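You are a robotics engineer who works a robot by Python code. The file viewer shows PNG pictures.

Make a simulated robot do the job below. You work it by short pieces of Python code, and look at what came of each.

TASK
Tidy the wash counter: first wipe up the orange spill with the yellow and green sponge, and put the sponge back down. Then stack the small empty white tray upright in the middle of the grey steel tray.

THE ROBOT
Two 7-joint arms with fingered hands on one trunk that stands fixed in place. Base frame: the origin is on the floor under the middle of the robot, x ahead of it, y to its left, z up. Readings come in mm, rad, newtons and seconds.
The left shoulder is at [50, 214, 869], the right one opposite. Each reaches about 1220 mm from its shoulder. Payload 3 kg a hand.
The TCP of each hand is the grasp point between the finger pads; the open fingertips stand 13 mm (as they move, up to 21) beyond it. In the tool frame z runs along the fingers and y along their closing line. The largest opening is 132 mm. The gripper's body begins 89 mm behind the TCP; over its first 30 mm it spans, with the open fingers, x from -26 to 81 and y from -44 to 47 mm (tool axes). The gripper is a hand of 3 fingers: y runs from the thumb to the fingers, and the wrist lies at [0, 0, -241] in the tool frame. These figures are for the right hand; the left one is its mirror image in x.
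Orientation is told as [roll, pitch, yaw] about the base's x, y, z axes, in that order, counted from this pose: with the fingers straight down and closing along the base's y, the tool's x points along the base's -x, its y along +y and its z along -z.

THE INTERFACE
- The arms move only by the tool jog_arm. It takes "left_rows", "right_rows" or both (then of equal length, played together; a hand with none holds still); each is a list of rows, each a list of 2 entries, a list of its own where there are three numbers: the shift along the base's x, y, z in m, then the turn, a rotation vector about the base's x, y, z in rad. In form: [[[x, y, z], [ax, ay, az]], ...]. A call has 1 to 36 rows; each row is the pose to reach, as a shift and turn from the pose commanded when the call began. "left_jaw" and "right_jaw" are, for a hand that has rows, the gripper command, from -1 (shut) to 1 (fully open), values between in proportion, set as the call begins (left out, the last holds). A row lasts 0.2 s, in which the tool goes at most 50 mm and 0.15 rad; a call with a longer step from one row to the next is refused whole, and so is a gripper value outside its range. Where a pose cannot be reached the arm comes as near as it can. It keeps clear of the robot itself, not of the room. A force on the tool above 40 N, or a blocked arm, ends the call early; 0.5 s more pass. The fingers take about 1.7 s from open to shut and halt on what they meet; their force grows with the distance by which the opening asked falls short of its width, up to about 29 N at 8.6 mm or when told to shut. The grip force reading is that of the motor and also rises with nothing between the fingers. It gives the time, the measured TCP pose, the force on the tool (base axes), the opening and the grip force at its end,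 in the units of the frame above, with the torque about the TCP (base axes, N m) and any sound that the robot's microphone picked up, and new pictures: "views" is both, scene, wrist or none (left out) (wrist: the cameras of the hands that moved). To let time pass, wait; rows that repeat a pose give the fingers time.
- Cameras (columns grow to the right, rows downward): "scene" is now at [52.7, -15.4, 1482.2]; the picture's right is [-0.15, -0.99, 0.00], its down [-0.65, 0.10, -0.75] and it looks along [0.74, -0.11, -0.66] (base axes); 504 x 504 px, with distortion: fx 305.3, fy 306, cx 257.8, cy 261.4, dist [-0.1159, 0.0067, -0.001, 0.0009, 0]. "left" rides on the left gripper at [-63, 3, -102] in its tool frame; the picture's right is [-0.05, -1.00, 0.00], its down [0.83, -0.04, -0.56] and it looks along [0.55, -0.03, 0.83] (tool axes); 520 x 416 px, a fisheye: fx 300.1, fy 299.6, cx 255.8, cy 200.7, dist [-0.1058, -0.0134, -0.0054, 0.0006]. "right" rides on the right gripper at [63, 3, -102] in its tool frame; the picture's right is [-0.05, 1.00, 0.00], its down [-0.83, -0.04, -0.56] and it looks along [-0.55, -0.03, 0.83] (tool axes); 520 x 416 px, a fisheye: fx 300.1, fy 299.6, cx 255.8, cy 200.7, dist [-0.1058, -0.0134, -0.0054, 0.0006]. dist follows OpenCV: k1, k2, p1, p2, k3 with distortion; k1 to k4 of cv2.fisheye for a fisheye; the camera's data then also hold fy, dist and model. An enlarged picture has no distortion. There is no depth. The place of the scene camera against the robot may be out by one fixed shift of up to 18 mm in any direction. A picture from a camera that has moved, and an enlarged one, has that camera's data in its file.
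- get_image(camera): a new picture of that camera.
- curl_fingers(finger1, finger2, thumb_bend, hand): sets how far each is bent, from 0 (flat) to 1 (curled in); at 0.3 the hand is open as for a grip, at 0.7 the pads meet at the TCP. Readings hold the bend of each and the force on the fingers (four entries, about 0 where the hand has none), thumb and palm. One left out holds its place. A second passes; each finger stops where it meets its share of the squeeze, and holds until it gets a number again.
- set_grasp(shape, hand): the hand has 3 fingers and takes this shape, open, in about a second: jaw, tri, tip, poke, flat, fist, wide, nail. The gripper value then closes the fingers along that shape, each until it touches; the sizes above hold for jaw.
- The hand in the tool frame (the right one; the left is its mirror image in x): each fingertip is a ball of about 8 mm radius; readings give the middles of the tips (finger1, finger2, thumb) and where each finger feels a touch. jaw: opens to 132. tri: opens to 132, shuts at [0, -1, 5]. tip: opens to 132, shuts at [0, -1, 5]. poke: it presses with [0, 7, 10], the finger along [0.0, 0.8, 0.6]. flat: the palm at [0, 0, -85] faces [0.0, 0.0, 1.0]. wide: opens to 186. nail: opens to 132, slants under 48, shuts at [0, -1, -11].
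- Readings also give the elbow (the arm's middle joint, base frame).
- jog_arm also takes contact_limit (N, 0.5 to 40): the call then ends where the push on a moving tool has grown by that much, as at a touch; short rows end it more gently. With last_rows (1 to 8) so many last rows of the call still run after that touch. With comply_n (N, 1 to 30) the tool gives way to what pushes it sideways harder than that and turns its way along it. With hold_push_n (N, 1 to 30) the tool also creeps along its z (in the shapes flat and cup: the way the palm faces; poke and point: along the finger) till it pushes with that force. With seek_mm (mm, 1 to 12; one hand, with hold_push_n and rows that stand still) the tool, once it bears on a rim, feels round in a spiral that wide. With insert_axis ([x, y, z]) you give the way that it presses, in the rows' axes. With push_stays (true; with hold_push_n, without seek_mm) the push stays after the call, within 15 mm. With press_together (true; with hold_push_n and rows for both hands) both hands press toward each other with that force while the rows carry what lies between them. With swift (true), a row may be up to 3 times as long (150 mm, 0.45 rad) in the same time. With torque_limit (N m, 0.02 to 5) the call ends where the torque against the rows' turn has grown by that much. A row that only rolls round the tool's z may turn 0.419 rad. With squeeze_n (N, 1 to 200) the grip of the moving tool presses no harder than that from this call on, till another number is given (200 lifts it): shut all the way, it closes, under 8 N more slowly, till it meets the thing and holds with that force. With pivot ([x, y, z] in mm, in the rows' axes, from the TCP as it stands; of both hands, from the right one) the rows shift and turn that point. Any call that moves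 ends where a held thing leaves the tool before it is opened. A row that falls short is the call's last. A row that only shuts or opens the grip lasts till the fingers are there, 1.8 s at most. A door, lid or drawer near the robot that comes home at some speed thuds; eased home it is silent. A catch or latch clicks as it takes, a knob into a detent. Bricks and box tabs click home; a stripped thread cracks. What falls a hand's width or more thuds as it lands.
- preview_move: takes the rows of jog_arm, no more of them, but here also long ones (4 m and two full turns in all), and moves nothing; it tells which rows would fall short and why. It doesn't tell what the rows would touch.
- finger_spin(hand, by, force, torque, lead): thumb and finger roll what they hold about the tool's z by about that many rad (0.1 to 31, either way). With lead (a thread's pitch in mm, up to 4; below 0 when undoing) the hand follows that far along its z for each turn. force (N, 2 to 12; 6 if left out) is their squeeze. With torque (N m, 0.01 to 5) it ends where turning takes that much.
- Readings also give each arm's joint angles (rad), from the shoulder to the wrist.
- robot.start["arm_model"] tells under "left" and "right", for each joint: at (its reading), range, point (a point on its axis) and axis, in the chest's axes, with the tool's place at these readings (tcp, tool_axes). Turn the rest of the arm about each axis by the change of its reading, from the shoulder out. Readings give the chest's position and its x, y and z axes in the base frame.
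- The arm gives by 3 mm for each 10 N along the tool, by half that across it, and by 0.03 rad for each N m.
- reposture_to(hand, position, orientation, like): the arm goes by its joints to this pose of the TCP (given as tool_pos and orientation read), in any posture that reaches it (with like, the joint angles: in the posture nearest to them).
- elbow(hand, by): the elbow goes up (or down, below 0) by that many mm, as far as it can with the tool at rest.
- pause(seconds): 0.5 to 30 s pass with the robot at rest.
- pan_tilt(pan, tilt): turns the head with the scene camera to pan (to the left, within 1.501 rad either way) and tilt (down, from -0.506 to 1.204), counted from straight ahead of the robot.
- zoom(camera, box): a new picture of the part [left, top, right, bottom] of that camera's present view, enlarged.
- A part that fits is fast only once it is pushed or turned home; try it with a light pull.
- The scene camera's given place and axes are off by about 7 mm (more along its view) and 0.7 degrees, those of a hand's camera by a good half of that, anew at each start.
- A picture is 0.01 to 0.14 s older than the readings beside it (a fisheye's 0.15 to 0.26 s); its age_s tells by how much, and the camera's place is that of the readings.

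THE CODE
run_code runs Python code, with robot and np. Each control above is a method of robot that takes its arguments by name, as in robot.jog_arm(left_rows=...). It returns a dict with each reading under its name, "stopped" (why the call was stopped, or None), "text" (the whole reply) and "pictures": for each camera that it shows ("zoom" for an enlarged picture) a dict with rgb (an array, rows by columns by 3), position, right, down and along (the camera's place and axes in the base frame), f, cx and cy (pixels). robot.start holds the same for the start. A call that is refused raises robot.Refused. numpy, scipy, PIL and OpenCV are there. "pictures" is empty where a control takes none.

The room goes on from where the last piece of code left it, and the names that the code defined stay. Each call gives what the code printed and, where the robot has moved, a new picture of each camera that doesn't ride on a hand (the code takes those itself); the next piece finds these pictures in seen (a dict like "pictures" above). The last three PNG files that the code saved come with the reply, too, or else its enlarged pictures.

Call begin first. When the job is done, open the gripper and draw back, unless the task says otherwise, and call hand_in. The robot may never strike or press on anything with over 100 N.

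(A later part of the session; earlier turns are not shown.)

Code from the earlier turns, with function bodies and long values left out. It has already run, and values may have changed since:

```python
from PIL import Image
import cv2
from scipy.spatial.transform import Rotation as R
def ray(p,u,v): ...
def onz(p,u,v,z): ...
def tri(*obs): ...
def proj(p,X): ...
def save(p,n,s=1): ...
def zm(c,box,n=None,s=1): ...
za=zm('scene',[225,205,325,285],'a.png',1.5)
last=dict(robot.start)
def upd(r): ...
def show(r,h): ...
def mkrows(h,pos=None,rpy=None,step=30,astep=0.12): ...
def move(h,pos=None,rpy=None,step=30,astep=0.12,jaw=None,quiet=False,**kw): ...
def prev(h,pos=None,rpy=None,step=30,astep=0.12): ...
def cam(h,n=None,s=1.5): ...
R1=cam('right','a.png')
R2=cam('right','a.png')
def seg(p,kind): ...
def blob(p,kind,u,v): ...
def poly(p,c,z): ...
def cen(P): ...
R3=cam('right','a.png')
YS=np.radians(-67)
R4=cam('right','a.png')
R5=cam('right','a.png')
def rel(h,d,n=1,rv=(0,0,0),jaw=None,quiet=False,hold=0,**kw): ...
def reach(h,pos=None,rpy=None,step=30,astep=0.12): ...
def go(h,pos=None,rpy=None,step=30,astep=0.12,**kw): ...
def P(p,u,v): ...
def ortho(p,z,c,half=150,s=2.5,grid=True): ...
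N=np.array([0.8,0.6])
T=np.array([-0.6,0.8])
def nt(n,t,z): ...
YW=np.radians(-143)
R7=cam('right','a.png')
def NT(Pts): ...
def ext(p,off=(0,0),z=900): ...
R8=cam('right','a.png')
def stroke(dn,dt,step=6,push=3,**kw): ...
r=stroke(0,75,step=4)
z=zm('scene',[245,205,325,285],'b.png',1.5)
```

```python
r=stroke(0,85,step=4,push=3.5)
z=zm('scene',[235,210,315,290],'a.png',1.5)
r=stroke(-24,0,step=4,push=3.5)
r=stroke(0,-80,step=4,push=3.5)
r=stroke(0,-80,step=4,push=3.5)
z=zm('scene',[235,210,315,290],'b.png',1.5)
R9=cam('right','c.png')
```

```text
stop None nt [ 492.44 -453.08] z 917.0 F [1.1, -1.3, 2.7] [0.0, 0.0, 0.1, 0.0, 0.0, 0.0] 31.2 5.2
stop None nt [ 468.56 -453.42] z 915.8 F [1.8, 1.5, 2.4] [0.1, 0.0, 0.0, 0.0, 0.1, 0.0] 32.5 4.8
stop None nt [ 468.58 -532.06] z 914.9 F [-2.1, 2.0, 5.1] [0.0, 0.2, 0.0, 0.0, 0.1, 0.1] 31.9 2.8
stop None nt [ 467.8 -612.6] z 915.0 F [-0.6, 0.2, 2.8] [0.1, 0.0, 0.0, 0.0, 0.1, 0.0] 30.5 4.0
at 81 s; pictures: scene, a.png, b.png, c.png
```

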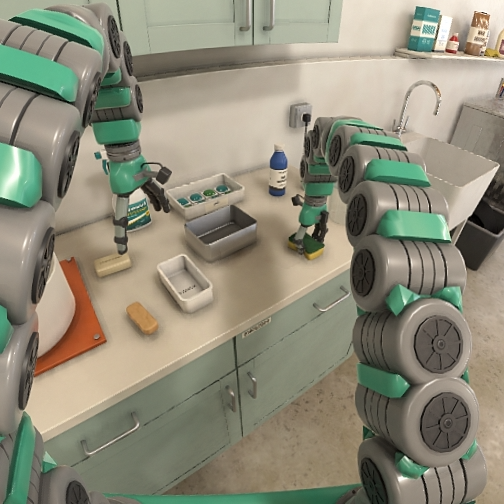

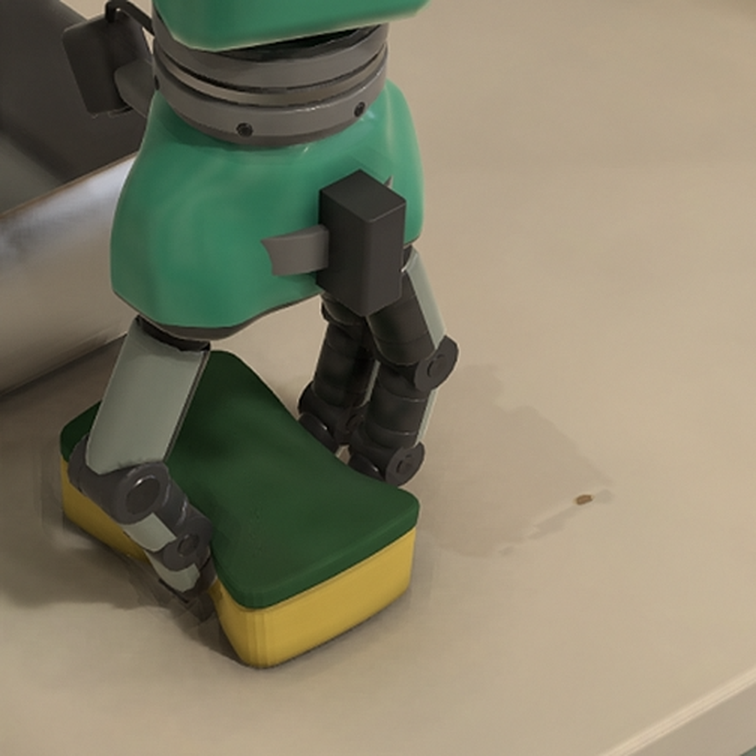

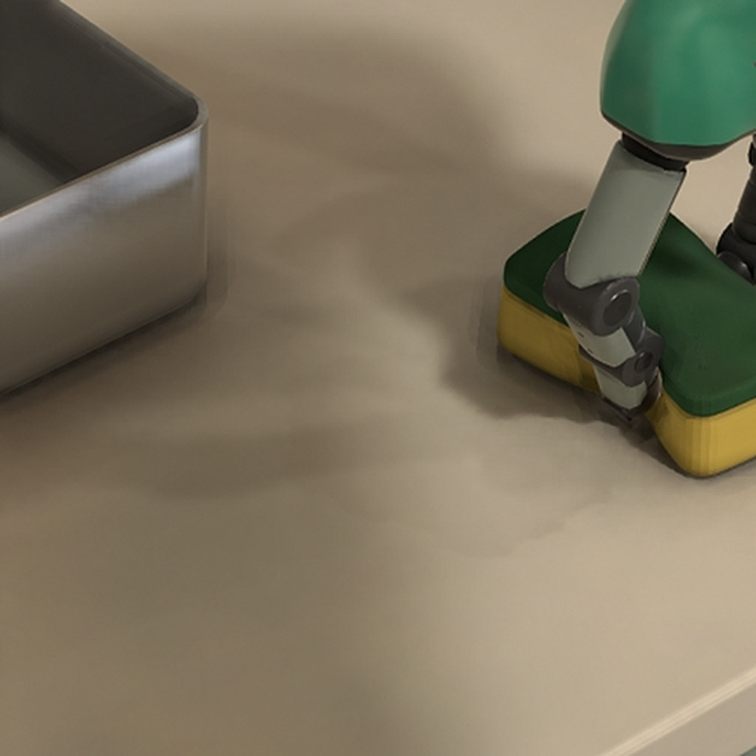

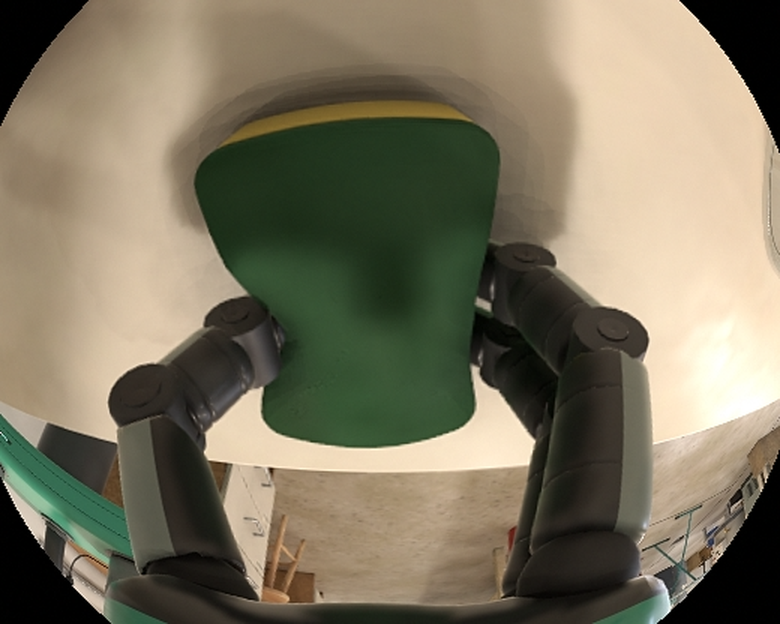

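```python
r=stroke(42,0,step=5,push=2.8)
r=stroke(0,160,step=5,push=2.8)
r=stroke(-26,0,step=5,push=2.8)
r=stroke(0,-160,step=5,push=2.8)
r=rel('right',[0,0,45],5)
z=zm('scene',[235,210,315,290],'b.png',1.5)
R9=cam('right','c.png')
```

```text
stop None nt [ 509.68 -612.76] z 914.4 F [-1.7, -2.9, 3.4] [0.0, 0.0, 0.0, 0.0, 0.0, 0.0] 31.8 2.9
stop None nt [ 510.02 -452.64] z 914.8 F [1.8, -2.1, 3.9] [0.0, 0.1, 0.0, 0.0, 0.0, 0.1] 32.3 3.7
stop None nt [ 486.06 -453.42] z 915.8 F [1.7, 0.8, 3.5] [0.0, 0.1, 0.0, 0.1, 0.0, 0.0] 31.6 1.1
stop None nt [ 485.02 -611.14] z 916.2 F [-1.4, 2.2, 3.9] [0.0, 0.0, 0.1, 0.0, 0.1, 0.1] 31.4 2.3
t 99.9 stopped None | {'tool_pos': [755.9, -199.6, 960.7], 'orientation': [0.005, 0.002, -2.498], 'ft_force': [0.2, -0.6, -0.4], 'torque': [-0.01, 0.03, 0.01], 'opening': 31.1, 'grasp_force': 1.7, 'finger forces': [0.0, 0.1, 0.0, 0.0, 0.0, 0.1], 'joint angles': [-0.127, 0.305, 0.07, 0.157, -0.089, 0.531, 0.939], 'elbow': [507.9, -201.0, 1298.9]}
at 100 s; pictures: scene, b.png, c.png
```

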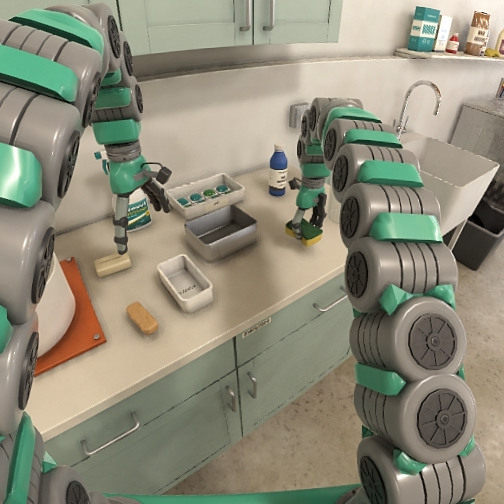

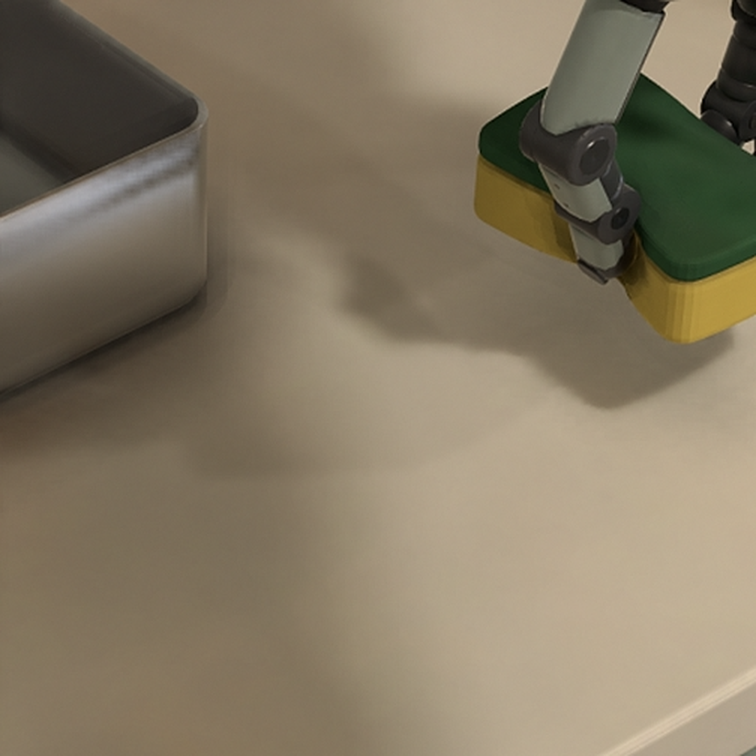

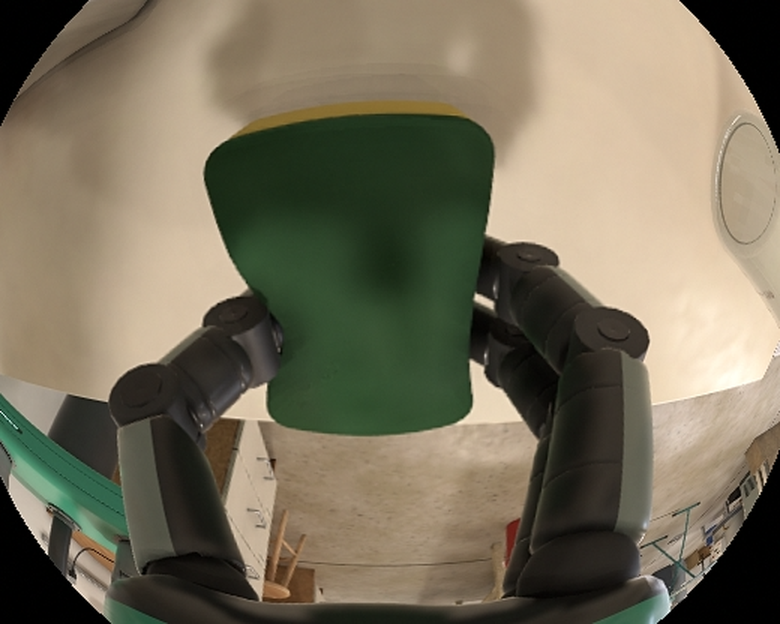

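```python
r=go('right',[773,-257,950],[0,0,YS],astep=0.08)
z=zm('scene',[235,210,335,310],'a.png',1.5)
r=go('right',[773,-257,925],[0,0,YS],step=6)
for i in range(6):
    r=rel('right',[0,0,-1.7],1,hold=3,quiet=True)
    print(r['right_tool_pos'],r['right_mean force'],r['right_opening'],r['right_grasp_force'])
    if r['right_mean force'][2]>0.6 or r['right_tool_pos'][2]<918.5: break
R9=cam('right','c.png')
```

```text
t 104.3 stopped None | {'tool_pos': [773.7, -256.6, 949.4], 'orientation': [-0.002, -0.001, -1.168], 'ft_force': [0.0, -0.5, 0.1], 'torque': [-0.03, -0.01, -0.02], 'opening': 32.1, 'grasp_force': 3.2, 'finger forces': [0.1, 0.0, 0.0, 0.0, 0.0, 0.0], 'joint angles': [0.005, 0.332, 0.037, 0.126, -0.042, 0.548, -0.468], 'elbow': [526.8, -241.2, 1281.3]}
t 105.6 stopped None | {'tool_pos': [772.6, -256.3, 924.5], 'orientation': [-0.002, -0.001, -1.17], 'ft_force': [-0.1, -0.3, 0.7], 'torque': [0.02, -0.01, 0.01], 'opening': 32.2, 'grasp_force': 4.7, 'finger forces': [0.0, 0.0, 0.0, 0.0, 0.1, 0.0], 'joint angles': [0.005, 0.333, 0.037, 0.141, -0.042, 0.524, -0.464], 'elbow': [528.8, -238.7, 1272.5]}
[773.1, -255.8, 925.1] [0.05, 0.01, 0.03] 32.2 4.4
[771.8, -257.0, 922.5] [0.03, 0.09, -0.38] 32.2 4.5
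[772.3, -258.2, 920.2] [0.08, 0.05, 0.02] 32.2 4.2
[772.3, -258.5, 918.9] [-0.04, 0.14, 0.0] 32.2 4.0
[772.8, -257.1, 917.0] [-0.11, -1.0, 1.12] 32.4 5.0
at 111 s; pictures: scene, a.png, c.png
```

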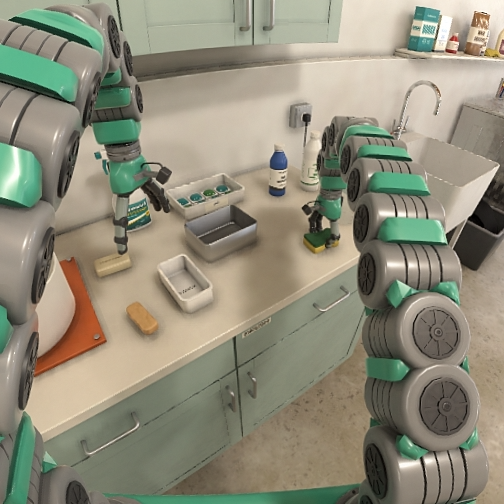

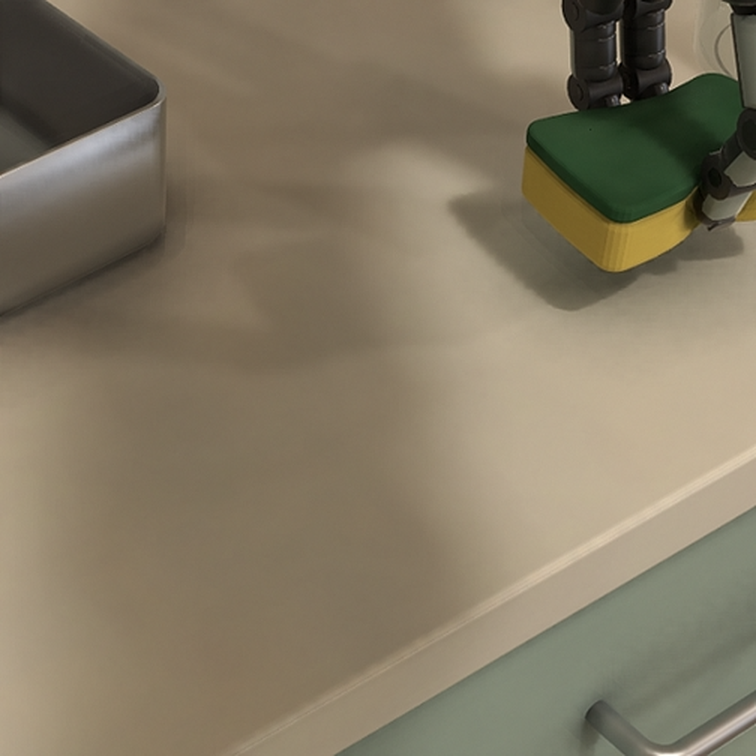

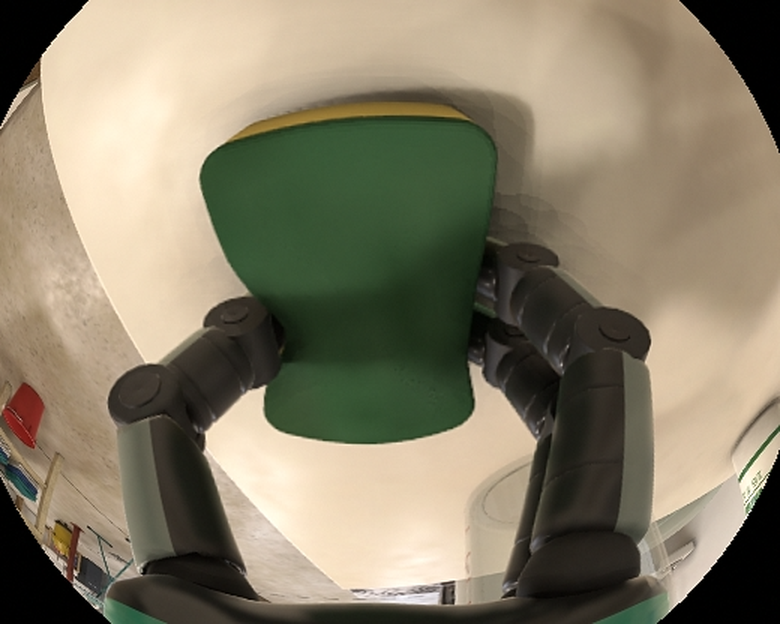

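```python
r=rel('right',[0,0,1.5],1,jaw=0.45,hold=7,squeeze_n=200)
r=upd(robot.pause(seconds=0.5)); show(r,'right')
r=rel('right',[0,0,80],8)
Ra=cam('right','a.png')
print(np.round(np.hstack(cv2.minAreaRect(poly(Ra,blob(Ra,'green',*proj(Ra,[772,-258,929])[0]),929))),1))
r=go('right',[690,-160,1040],[0,0,np.radians(-30)],jaw=1)
Rb=cam('right','b.png')
```

```text
t 112.3 stopped None | {'tool_pos': [772.3, -256.8, 917.2], 'orientation': [-0.002, -0.001, -1.17], 'ft_force': [-0.1, -0.1, 0.1], 'torque': [-0.01, 0.02, 0.06], 'opening': 92.8, 'grasp_force': 0.1, 'finger forces': [0.0, 0.1, 0.0, 0.1, 0.0, 0.0], 'joint angles': [0.005, 0.333, 0.037, 0.15, -0.042, 0.515, -0.464], 'elbow': [529.9, -240.8, 1269.0]}
t 112.8 stopped None | {'tool_pos': [772.4, -256.8, 917.3], 'orientation': [-0.002, -0.001, -1.17], 'ft_force': [-0.5, -0.1, 0.2], 'torque': [0.04, 0.0, -0.01], 'opening': 92.8, 'grasp_force': 0.2, 'finger forces': [0.1, 0.1, 0.1, 0.0, 0.1, 0.0], 'joint angles': [0.005, 0.333, 0.037, 0.15, -0.042, 0.515, -0.464], 'elbow': [529.9, -240.8, 1269.0]}
t 114.9 stopped None | {'tool_pos': [771.7, -258.1, 995.6], 'orientation': [-0.002, -0.001, -1.17], 'ft_force': [-0.5, 0.8, 0.3], 'torque': [-0.01, -0.05, 0.02], 'opening': 92.8, 'grasp_force': 0.0, 'finger forces': [0.0, 0.0, 0.1, 0.0, 0.0, 0.0], 'joint angles': [0.007, 0.335, 0.033, 0.082, -0.038, 0.602, -0.469], 'elbow': [523.4, -240.5, 1295.5]}
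[ 768.1 -258.4   63.5   93.4   23.2]
t 117.1 stopped None | {'tool_pos': [691.6, -157.8, 1042.9], 'orientation': [0.0, -0.004, -0.523], 'ft_force': [0.2, 0.4, 0.2], 'torque': [0.02, 0.0, -0.02], 'opening': 131.3, 'grasp_force': 0.0, 'finger forces': [0.0, 0.0, 0.1, 0.1, 0.0, 0.0], 'joint angles': [-0.052, 0.229, -0.023, 0.204, 0.031, 0.545, -0.963], 'elbow': [441.3, -178.4, 1373.8]}
at 118 s; pictures: scene, a.png, b.png
```

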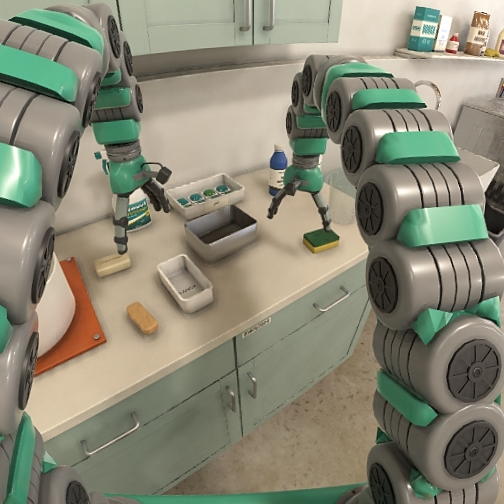

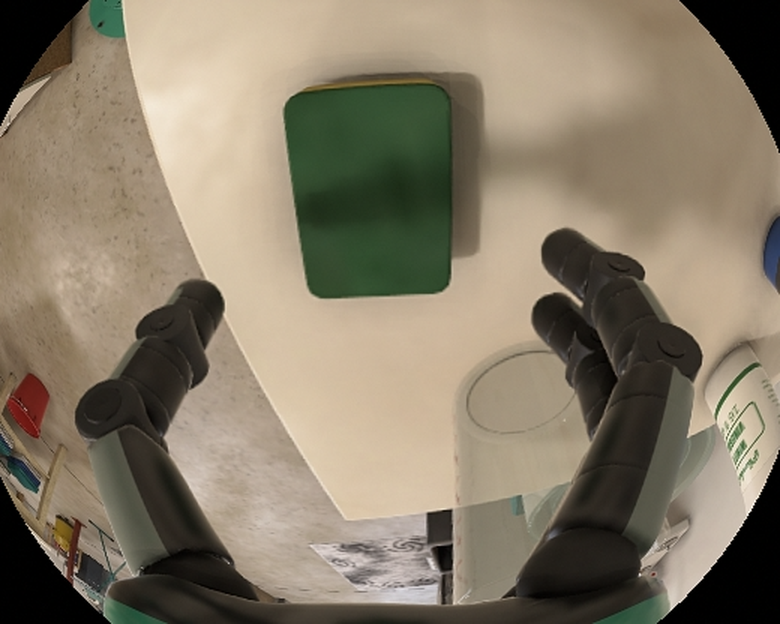

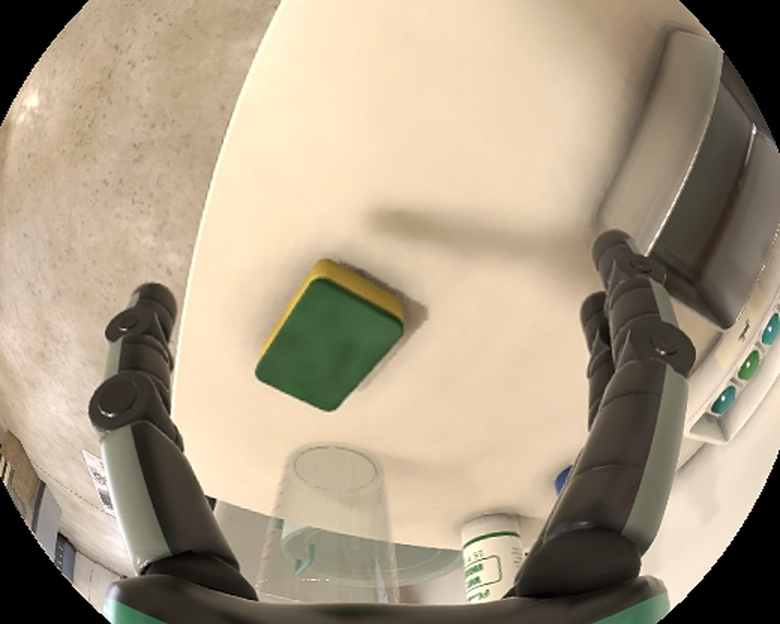

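```python
r=go('left',[480,290,1165],[0,0,np.radians(-90)])
r=go('right',[690,-20,1060],[0,0,np.radians(20)])
Rc=cam('right','a.png',2)
r=go('right',[620,70,1060],[0,0,np.radians(-54)])
Rd=cam('right','b.png',2)
r=go('right',[600,90,1050],[0,0,np.radians(-145)])
Re=cam('right','c.png',2)
```

```text
t 119.0 stopped None | {'tool_pos': [477.6, 291.8, 1165.0], 'orientation': [-0.002, 0.001, -1.572], 'ft_force': [0.4, -0.3, 0.5], 'torque': [0.0, -0.01, 0.0], 'opening': 132.0, 'grasp_force': 0.0, 'finger forces': [0.1, 0.1, 0.0, 0.0, 0.1, 0.0], 'joint angles': [0.522, 0.021, -0.211, 0.326, 0.429, 0.585, -0.414], 'elbow': [251.6, 194.9, 1472.0]}
t 121.1 stopped None | {'tool_pos': [688.1, -21.7, 1060.6], 'orientation': [-0.002, 0.002, 0.348], 'ft_force': [-0.3, -0.1, -0.3], 'torque': [-0.02, -0.04, 0.0], 'opening': 131.3, 'grasp_force': 0.0, 'finger forces': [0.0, 0.0, 0.0, 0.0, 0.0, 0.0], 'joint angles': [-0.173, 0.264, -0.073, 0.138, 0.103, 0.599, -1.62], 'elbow': [449.3, -94.4, 1359.4]}
t 124.2 stopped None | {'tool_pos': [620.2, 68.0, 1061.0], 'orientation': [0.005, 0.0, -0.94], 'ft_force': [-0.2, 0.4, -0.8], 'torque': [0.02, 0.03, -0.01], 'opening': 131.3, 'grasp_force': 0.1, 'finger forces': [0.1, 0.0, 0.0, 0.0, 0.1, 0.0], 'joint angles': [-0.272, 0.222, -0.119, 0.192, 0.19, 0.562, -0.187], 'elbow': [392.9, -39.1, 1380.0]}
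t 127.9 stopped None | {'tool_pos': [599.7, 91.7, 1048.6], 'orientation': [0.004, 0.004, -2.527], 'ft_force': [-0.8, -0.2, -0.1], 'torque': [0.01, 0.01, 0.0], 'opening': 131.3, 'grasp_force': 0.0, 'finger forces': [0.1, 0.0, 0.1, 0.0, 0.1, 0.0], 'joint angles': [-0.253, 0.211, -0.166, 0.208, 0.264, 0.548, 1.431], 'elbow': [379.4, -24.2, 1377.4]}
at 128 s; pictures: scene, a.png, b.png, c.png
```

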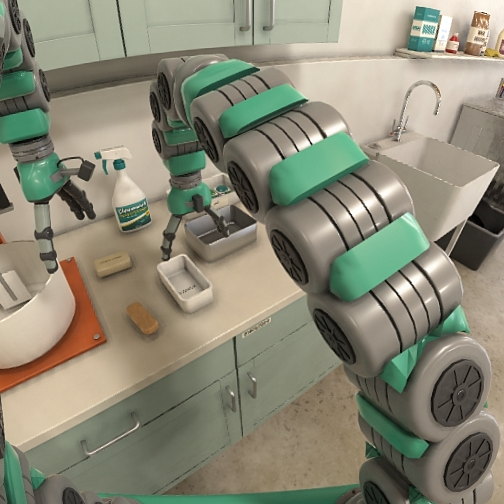

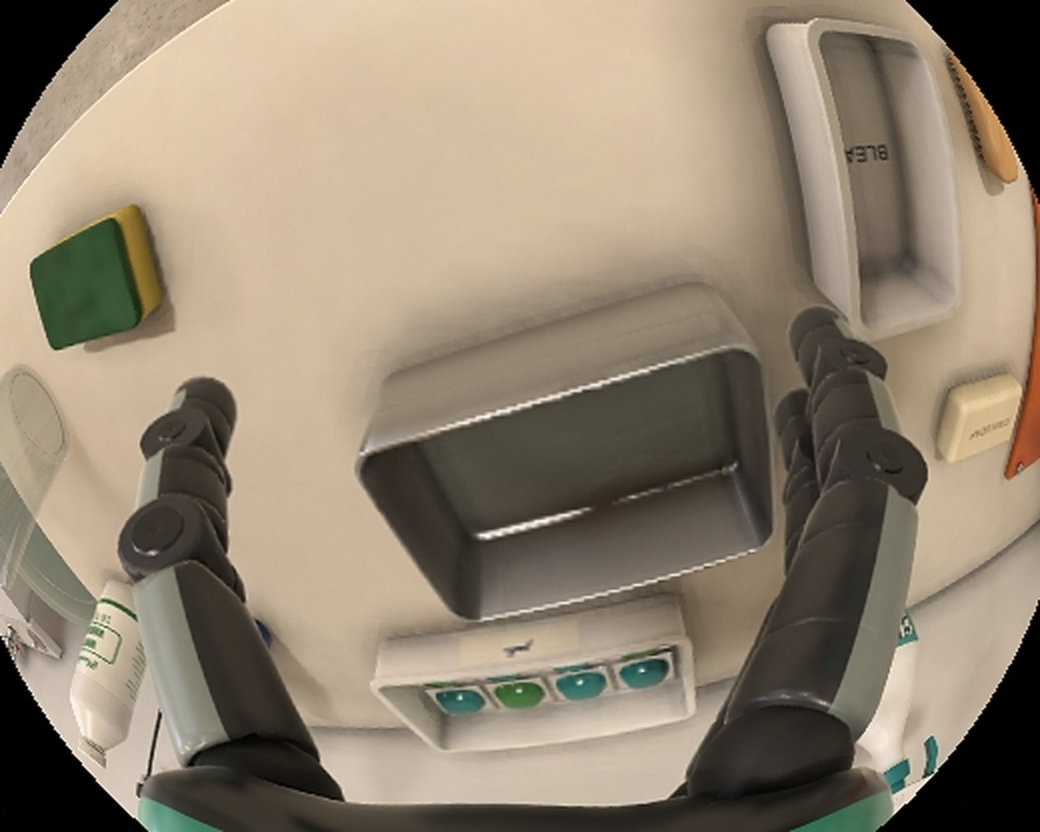

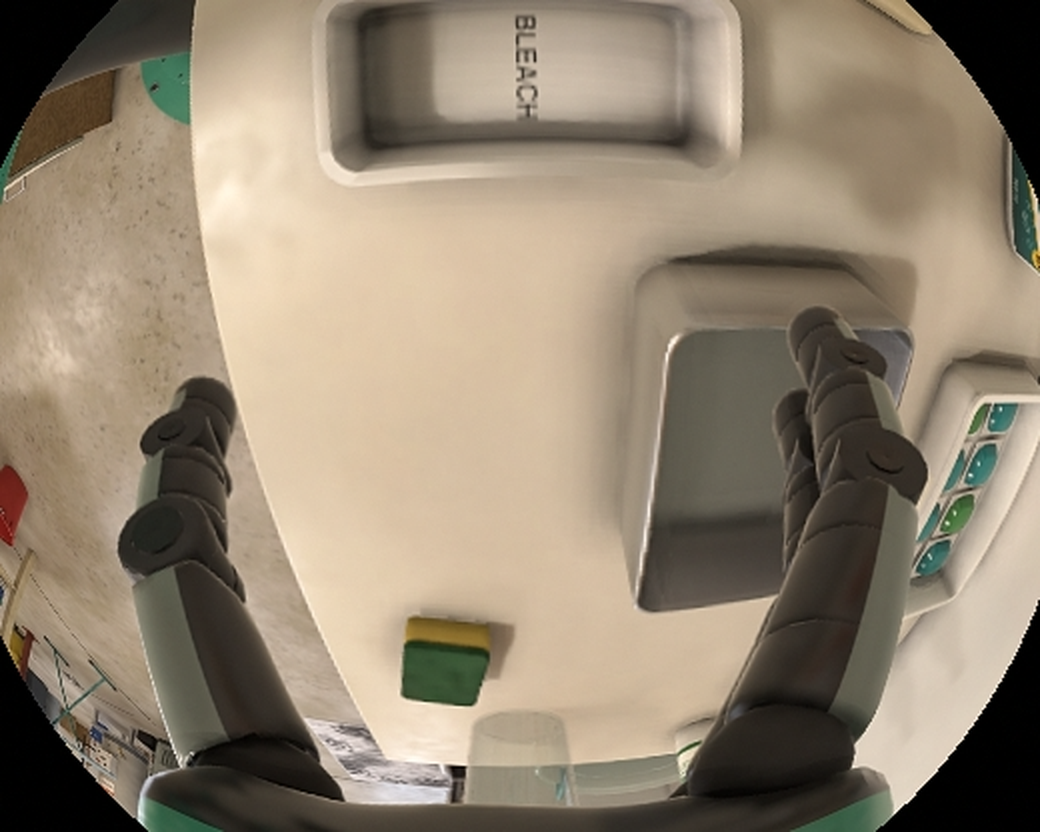

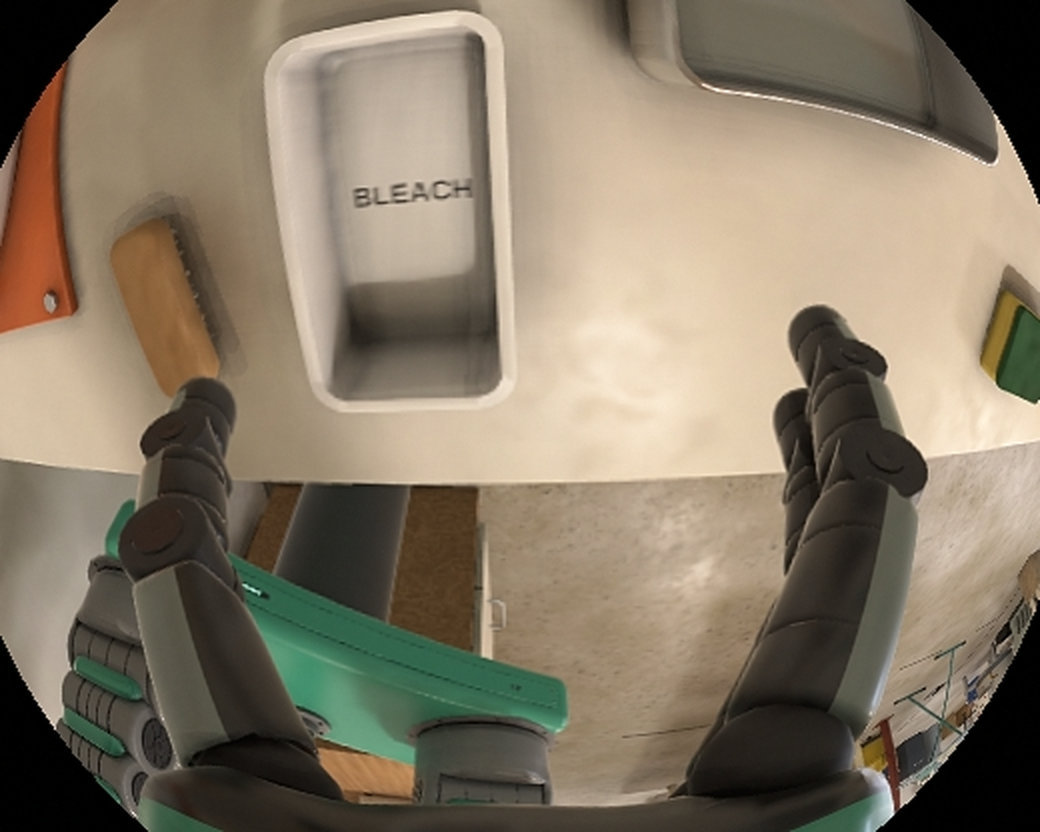

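```python
from scipy.optimize import least_squares
def sd(P,cx,cy,a,L,W,rc=10):
    c,s=np.cos(a),np.sin(a); d=P[:,:2]-[cx,cy]
    q=np.abs(np.stack([d@[c,s],d@[-s,c]],1))-[L/2-rc,W/2-rc]
    return np.linalg.norm(np.maximum(q,0),axis=1)+np.minimum(q.max(1),0)-rc
def rays(p,pts,s=2):
    o=np.array(p['position']); D=np.array([ray(p,(u+.5)/s-.5,(v+.5)/s-.5)[1] for u,v in pts]); return p,o,D
def corr(p,o,D,c):
    A=np.stack([p['right'],p['down'],p['along']],1)
    return o+A@c[:3], R.from_rotvec(A@c[3:6]).apply(D)
def hit(o,D,z): return o+D*((z-o[2])/D[:,2])[:,None]
Wobs=[rays(Re,[(265,80),(270,160),(283,250),(298,330),(311,385),(350,412),(420,412),(480,409),(517,370),(515,280),(511,160),(505,50),(310,34),(380,19),(450,11)]),
 rays(Rd,[(313,40),(317,130),(360,185),(450,179),(550,175),(690,178),(743,50),(742,130)]),
 rays(Rc,[(809,40),(826,120),(840,200),(847,290),(840,20),(900,30),(935,80),(952,170),(960,280),(930,324),(885,335)])]
Sobs=[rays(Rc,[(400,440),(500,410),(600,378),(700,349),(766,400),(772,480),(740,555),(620,587),(500,617),(375,500),(430,580)]),
 rays(Rd,[(662,370),(650,470),(638,580),(720,326),(780,327),(880,328),(680,610),(760,598),(909,370)]),
 rays(Re,[(740,96),(850,117),(960,152),(676,30)])]
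def spts(p):
    c=blob(p,'green',*proj(p,[772,-258,929])[0]); c=c[::max(1,len(c)//14)]
    return rays(p,c,1)
Gobs=[spts(p) for p in (R2,R3,R4,R5)]
def res(x):
    c=x[18:24]; out=[]
    for obs,q in ((Wobs,x[0:6]),(Sobs,x[6:12]),(Gobs,x[12:18])):
        for p,o,D in obs:
            o2,D2=corr(p,o,D,c); out.append(sd(hit(o2,D2,q[5]),*q[:5]))
    out.append(c[:3]/3);out.append(c[3:]/0.006); out.append([(x[17]-929)/1.5])
    return np.concatenate(out)
x0=np.r_[590,135,np.radians(35),160,88,945, 790,45,np.radians(126),184,137,962, 772,-258,np.radians(113),93,63,929,np.zeros(6)]
f=least_squares(res,x0,loss='soft_l1');x=f.x
for q in (x[:6],x[6:12],x[12:18]): print(q[:2],np.degrees(q[2]),q[3:])
print(x[18:21],np.degrees(x[21:]),np.std(f.fun)); CR=x[18:24]; WT=x[:6].copy(); ST=x[6:12].copy()
def fixcam(p,c):
    A=np.stack([p['right'],p['down'],p['along']],1); Q=R.from_rotvec(A@c[3:6]).as_matrix()@A
    q=dict(p); q['position']=np.array(p['position'])+A@c[:3]; q['right'],q['down'],q['along']=Q.T; return q
def rect(q,z=None,rc=10):
    cx,cy,a,L,W=q[:5]; z=q[5] if z is None else z; pts=[]
    for k,(sx,sy) in enumerate([(1,1),(-1,1),(-1,-1),(1,-1)]):
        for t in np.linspace(0,np.pi/2,5)+k*np.pi/2: pts.append([sx*(L/2-rc)+rc*np.cos(t),sy*(W/2-rc)+rc*np.sin(t)])
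    pts=np.array(pts+[pts[0]]); pts=np.vstack([np.linspace(pts[i],pts[i+1],8) for i in range(len(pts)-1)])
    c,s=np.cos(a),np.sin(a); return np.c_[pts@np.array([[c,s],[-s,c]])+[cx,cy],np.full(len(pts),z)]
def over(p,shapes,n,s=2):
    im=cv2.resize(p['rgb'],None,fx=s,fy=s,interpolation=cv2.INTER_CUBIC)
    for X in shapes:
        uv=(proj(p,X)+.5)*s-.5; cv2.polylines(im,[np.round(uv).astype(np.int32)],False,(255,0,0),1)
    Image.fromarray(im).save(n)
over(fixcam(Rc,CR),[rect(WT),rect(ST)],'a.png'); over(fixcam(Re,CR),[rect(WT),rect(ST)],'b.png')
```

```text
[589.91 133.36] 34.232876934959464 [157.66  84.83 949.47]
[790.37  47.63] 126.48482555915376 [178.39 130.01 965.41]
[ 769.86 -249.81] 113.30276512846248 [ 92.42  62.56 929.  ]
[ 0.19 -5.3  -3.75] [0.52 0.44 0.15] 0.7658887007189665
at 128 s; pictures: a.png, b.png
```

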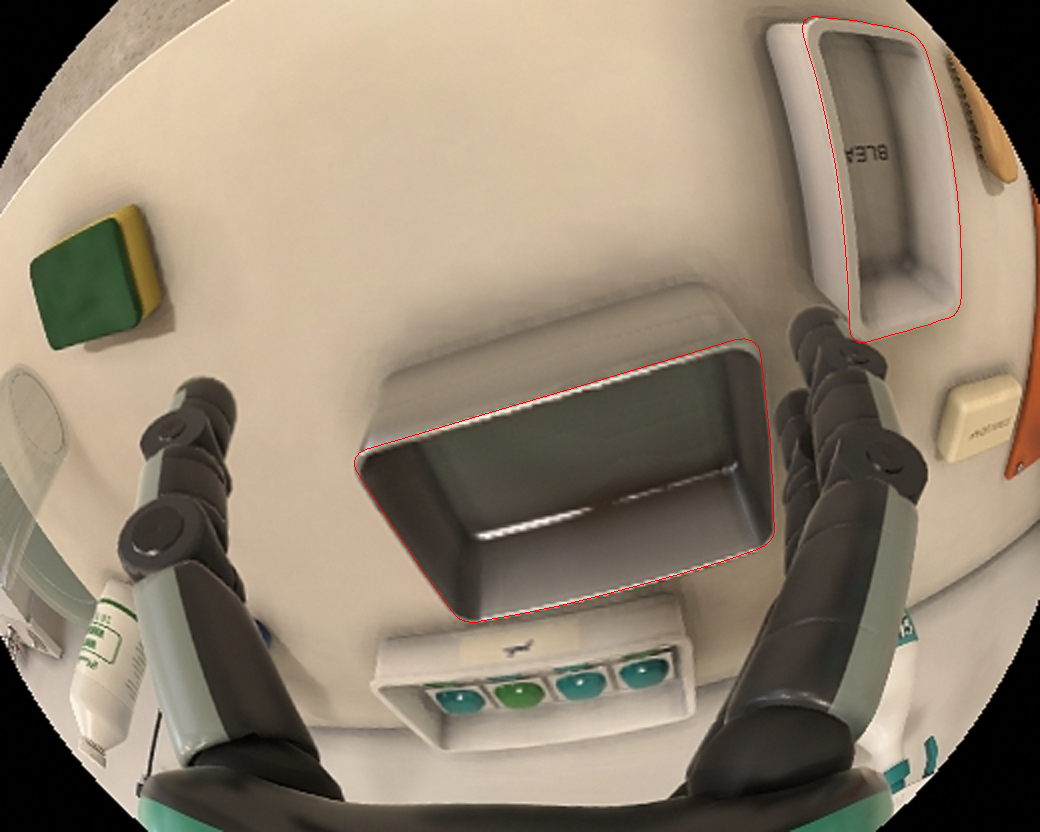

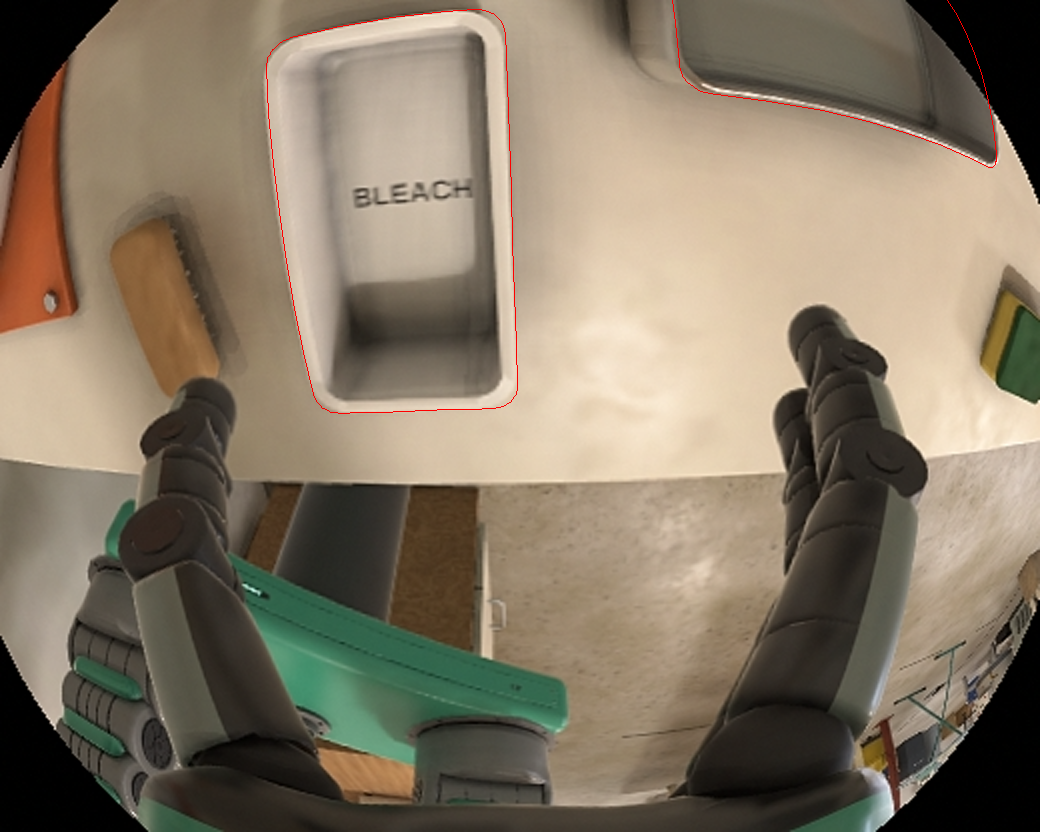

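```python
r=go('right',[560,-200,1100],[0,0,np.radians(-90)])
for h in ('left','right'):
    for z in (950,1000,1020,1040):
        rr=robot.preview_move(**{h+'_rows':mkrows(h,[790,48,z],[0,0,np.radians(-143.5)])})
        print(h,z,rr['text'].split('\n')[0])
r=go('left',[540,200,1150],[0,0,np.radians(-156)])
for jw,n in ((1,'a'),(0.7,'b'),(0.25,'c')):
    r=rel('left',[0,0,0],1,jaw=jw,hold=4,quiet=True); r=upd(robot.pause(seconds=0.5))
    print(r['left_opening'],r['left_fingertips'],r['left_bend'])
    u,v=proj(robot.get_image(camera='scene')['pictures']['scene'],np.array(r['left_tool_pos'])+[0,0,50])[0]
    globals()['H'+n]=zm('scene',[int(u-55),int(v-55),int(u+55),int(v+55)],n+'.png',1.5)
```

```text
t 130.8 stopped None | {'tool_pos': [559.3, -201.0, 1099.6], 'orientation': [-0.006, 0.0, -1.572], 'ft_force': [-0.1, -0.8, 0.0], 'torque': [0.02, -0.01, -0.01], 'opening': 131.3, 'grasp_force': 0.0, 'finger forces': [0.0, 0.0, 0.1, 0.0, 0.1, 0.1], 'joint angles': [-0.112, 0.099, 0.061, 0.323, -0.117, 0.518, 0.079], 'elbow': [318.5, -220.3, 1451.0]}
left 950 every row is in reach
left 1000 left hand would fall short: row 15 (row 15: joint 6 at its end (1 is at the shoulder); short by 9.0 mm and 0.017 rad; no clear posture reaches the last pose from here; it does with the tool turned by [0.157, -0.209, 0.0] rad about the base axes)
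left 1020 left hand would fall short: row 15 (row 15: joint 6 at its end (1 is at the shoulder); short by 26.0 mm and 0.052 rad; no clear posture reaches the last pose from here; it does with the tool turned by [0.157, -0.209, 0.0] rad about the base axes)
left 1040 left hand would fall short: row 13, 14 (row 13: joint 6 at its end (1 is at the shoulder); short by 11.0 mm and 0.017 rad; no clear posture reaches the last pose from here; it does with the tool turned by [0.157, -0.209, 0.0] rad about the base axes)
right 950 right hand would fall short: row 13 (row 13: joint 6 at its end (1 is at the shoulder); short by 20.0 mm and 0.052 rad; no clear posture reaches the last pose from here; it does with the tool turned by [0.262, -0.035, 0.0] rad about the base axes)
right 1000 right hand would fall short: row 11, 12 (row 11: joint 6 at its end (1 is at the shoulder); short by 21.0 mm and 0.052 rad; no clear posture reaches the last pose from here; it does with the tool turned by [0.262, -0.035, 0.0] rad about the base axes)
right 1020 right hand would fall short: row 10, 11, 12 (row 10: joint 6 at its end (1 is at the shoulder); short by 5.0 mm and 0.017 rad; no clear posture reaches the last pose from here; it does with the tool turned by [0.262, -0.035, 0.0] rad about the base axes)
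right 1040 right hand would fall short: row 10, 11, 12 (row 10: joint 6 at its end (1 is at the shoulder); short by 19.0 mm and 0.052 rad; no clear posture reaches the last pose from here; it does with the tool turned by [0.157, -0.209, 0.0] rad about the base axes)
t 133.1 stopped None | {'tool_pos': [539.8, 198.8, 1151.0], 'orientation': [0.001, 0.0, -2.728], 'ft_force': [0.4, -0.7, 0.2], 'torque': [-0.02, -0.01, -0.03], 'opening': 132.0, 'grasp_force': 0.1, 'finger forces': [0.0, 0.0, 0.1, 0.0, 0.0, 0.0], 'joint angles': [0.23, 0.077, -0.161, 0.29, 0.316, 0.578, -1.257], 'elbow': [293.4, 173.3, 1466.2]}
132.0 [[-12.1, 74.7, 5.6], [12.3, 73.8, 5.1], [-0.2, -74.4, 4.0]] [0.3, 0.3, 0.3]
110.1 [[-11.8, 64.0, 4.7], [12.4, 63.8, 5.1], [-0.5, -64.8, 3.0]] [0.36, 0.36, 0.37]
80.4 [[-11.9, 49.6, 6.7], [12.5, 48.8, 6.3], [-0.2, -50.1, 3.9]] [0.45, 0.45, 0.46]
at 140 s; pictures: scene, a.png, b.png, c.png
```

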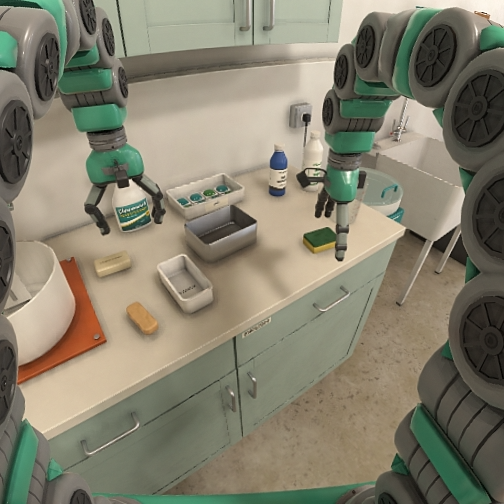

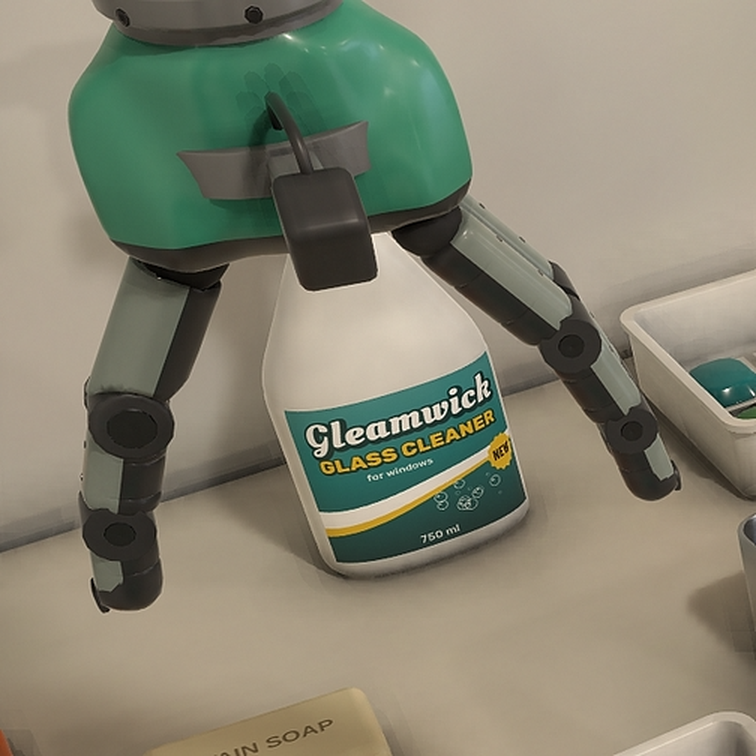

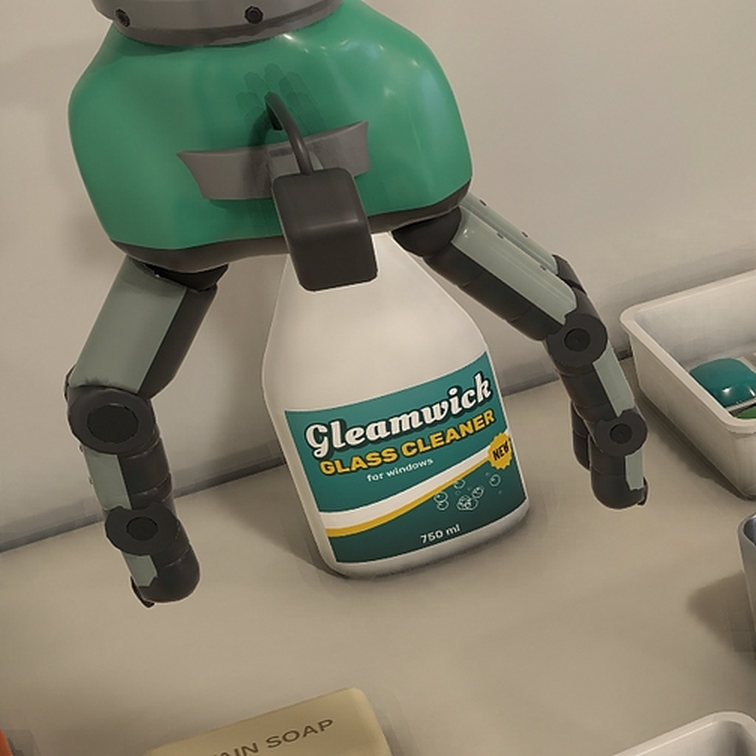

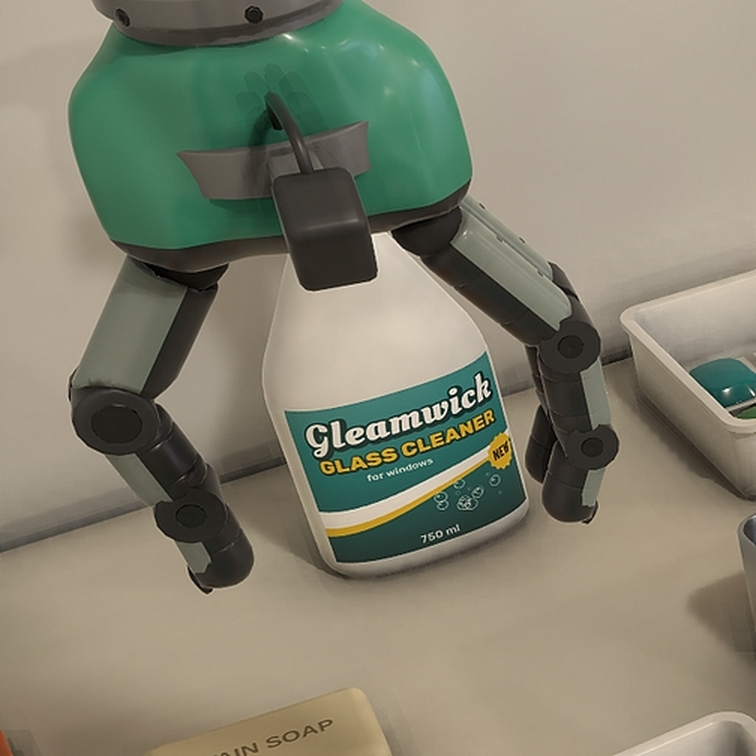

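```python
def toolR(h): return R.from_euler('xyz',last[h+'_orientation']).as_matrix()@np.diag([-1,1,-1])
def side(p,tcp,Rt,x=0,off=np.zeros(3),s=4):
    ii,jj=np.mgrid[0:130*s,0:220*s]
    Y=-110+(jj+.5)/s; Z=-100+(ii+.5)/s
    X=np.stack([np.full(Y.shape,x,float),Y,Z],-1).reshape(-1,3)@Rt.T+tcp+off
    uv=proj(p,X).reshape(*Y.shape,2).astype(np.float32)
    im=cv2.remap(p['rgb'],uv[...,0],uv[...,1],cv2.INTER_CUBIC)
    for y in range(-100,101,20):
        cv2.line(im,((y+110)*s,0),((y+110)*s,130*s),(255,0,0) if y else (0,0,255),1); cv2.putText(im,str(y),((y+110)*s+2,12),0,0.4,(255,255,0),1)
    for z_ in range(-80,21,20):
        cv2.line(im,(0,(z_+100)*s),(220*s,(z_+100)*s),(255,0,0) if z_ else (0,0,255),1); cv2.putText(im,str(z_),(2,(z_+100)*s-2),0,0.4,(255,255,0),1)
    return im
tcp=np.array(last['left_tool_pos']);Rt=toolR('left')
# offset of scene camera from the known tips at full opening
def miss(p,u,v,X):
    o,d=ray(p,u/1.5,v/1.5); return o+d*((X-o)@d)-X
o1=miss(Ha,130,580,tcp+Rt@[0,-74.4,4]); o2=miss(Ha,651,474,tcp+Rt@[-12,74.7,5.5]); print(o1,o2)
off=(o1+o2)/2
for p,n in ((Ha,'a'),(Hb,'b'),(Hc,'c')):
    A=side(p,tcp,Rt,0,off);B=side(p,tcp,Rt,-12,off); A[:,440:]=B[:,440:]
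    Image.fromarray(A).save(n+'.png')
```

```text
[ 1.63 12.15 13.01] [ 3.74 13.86 12.05]
at 140 s; pictures: a.png, b.png, c.png
```

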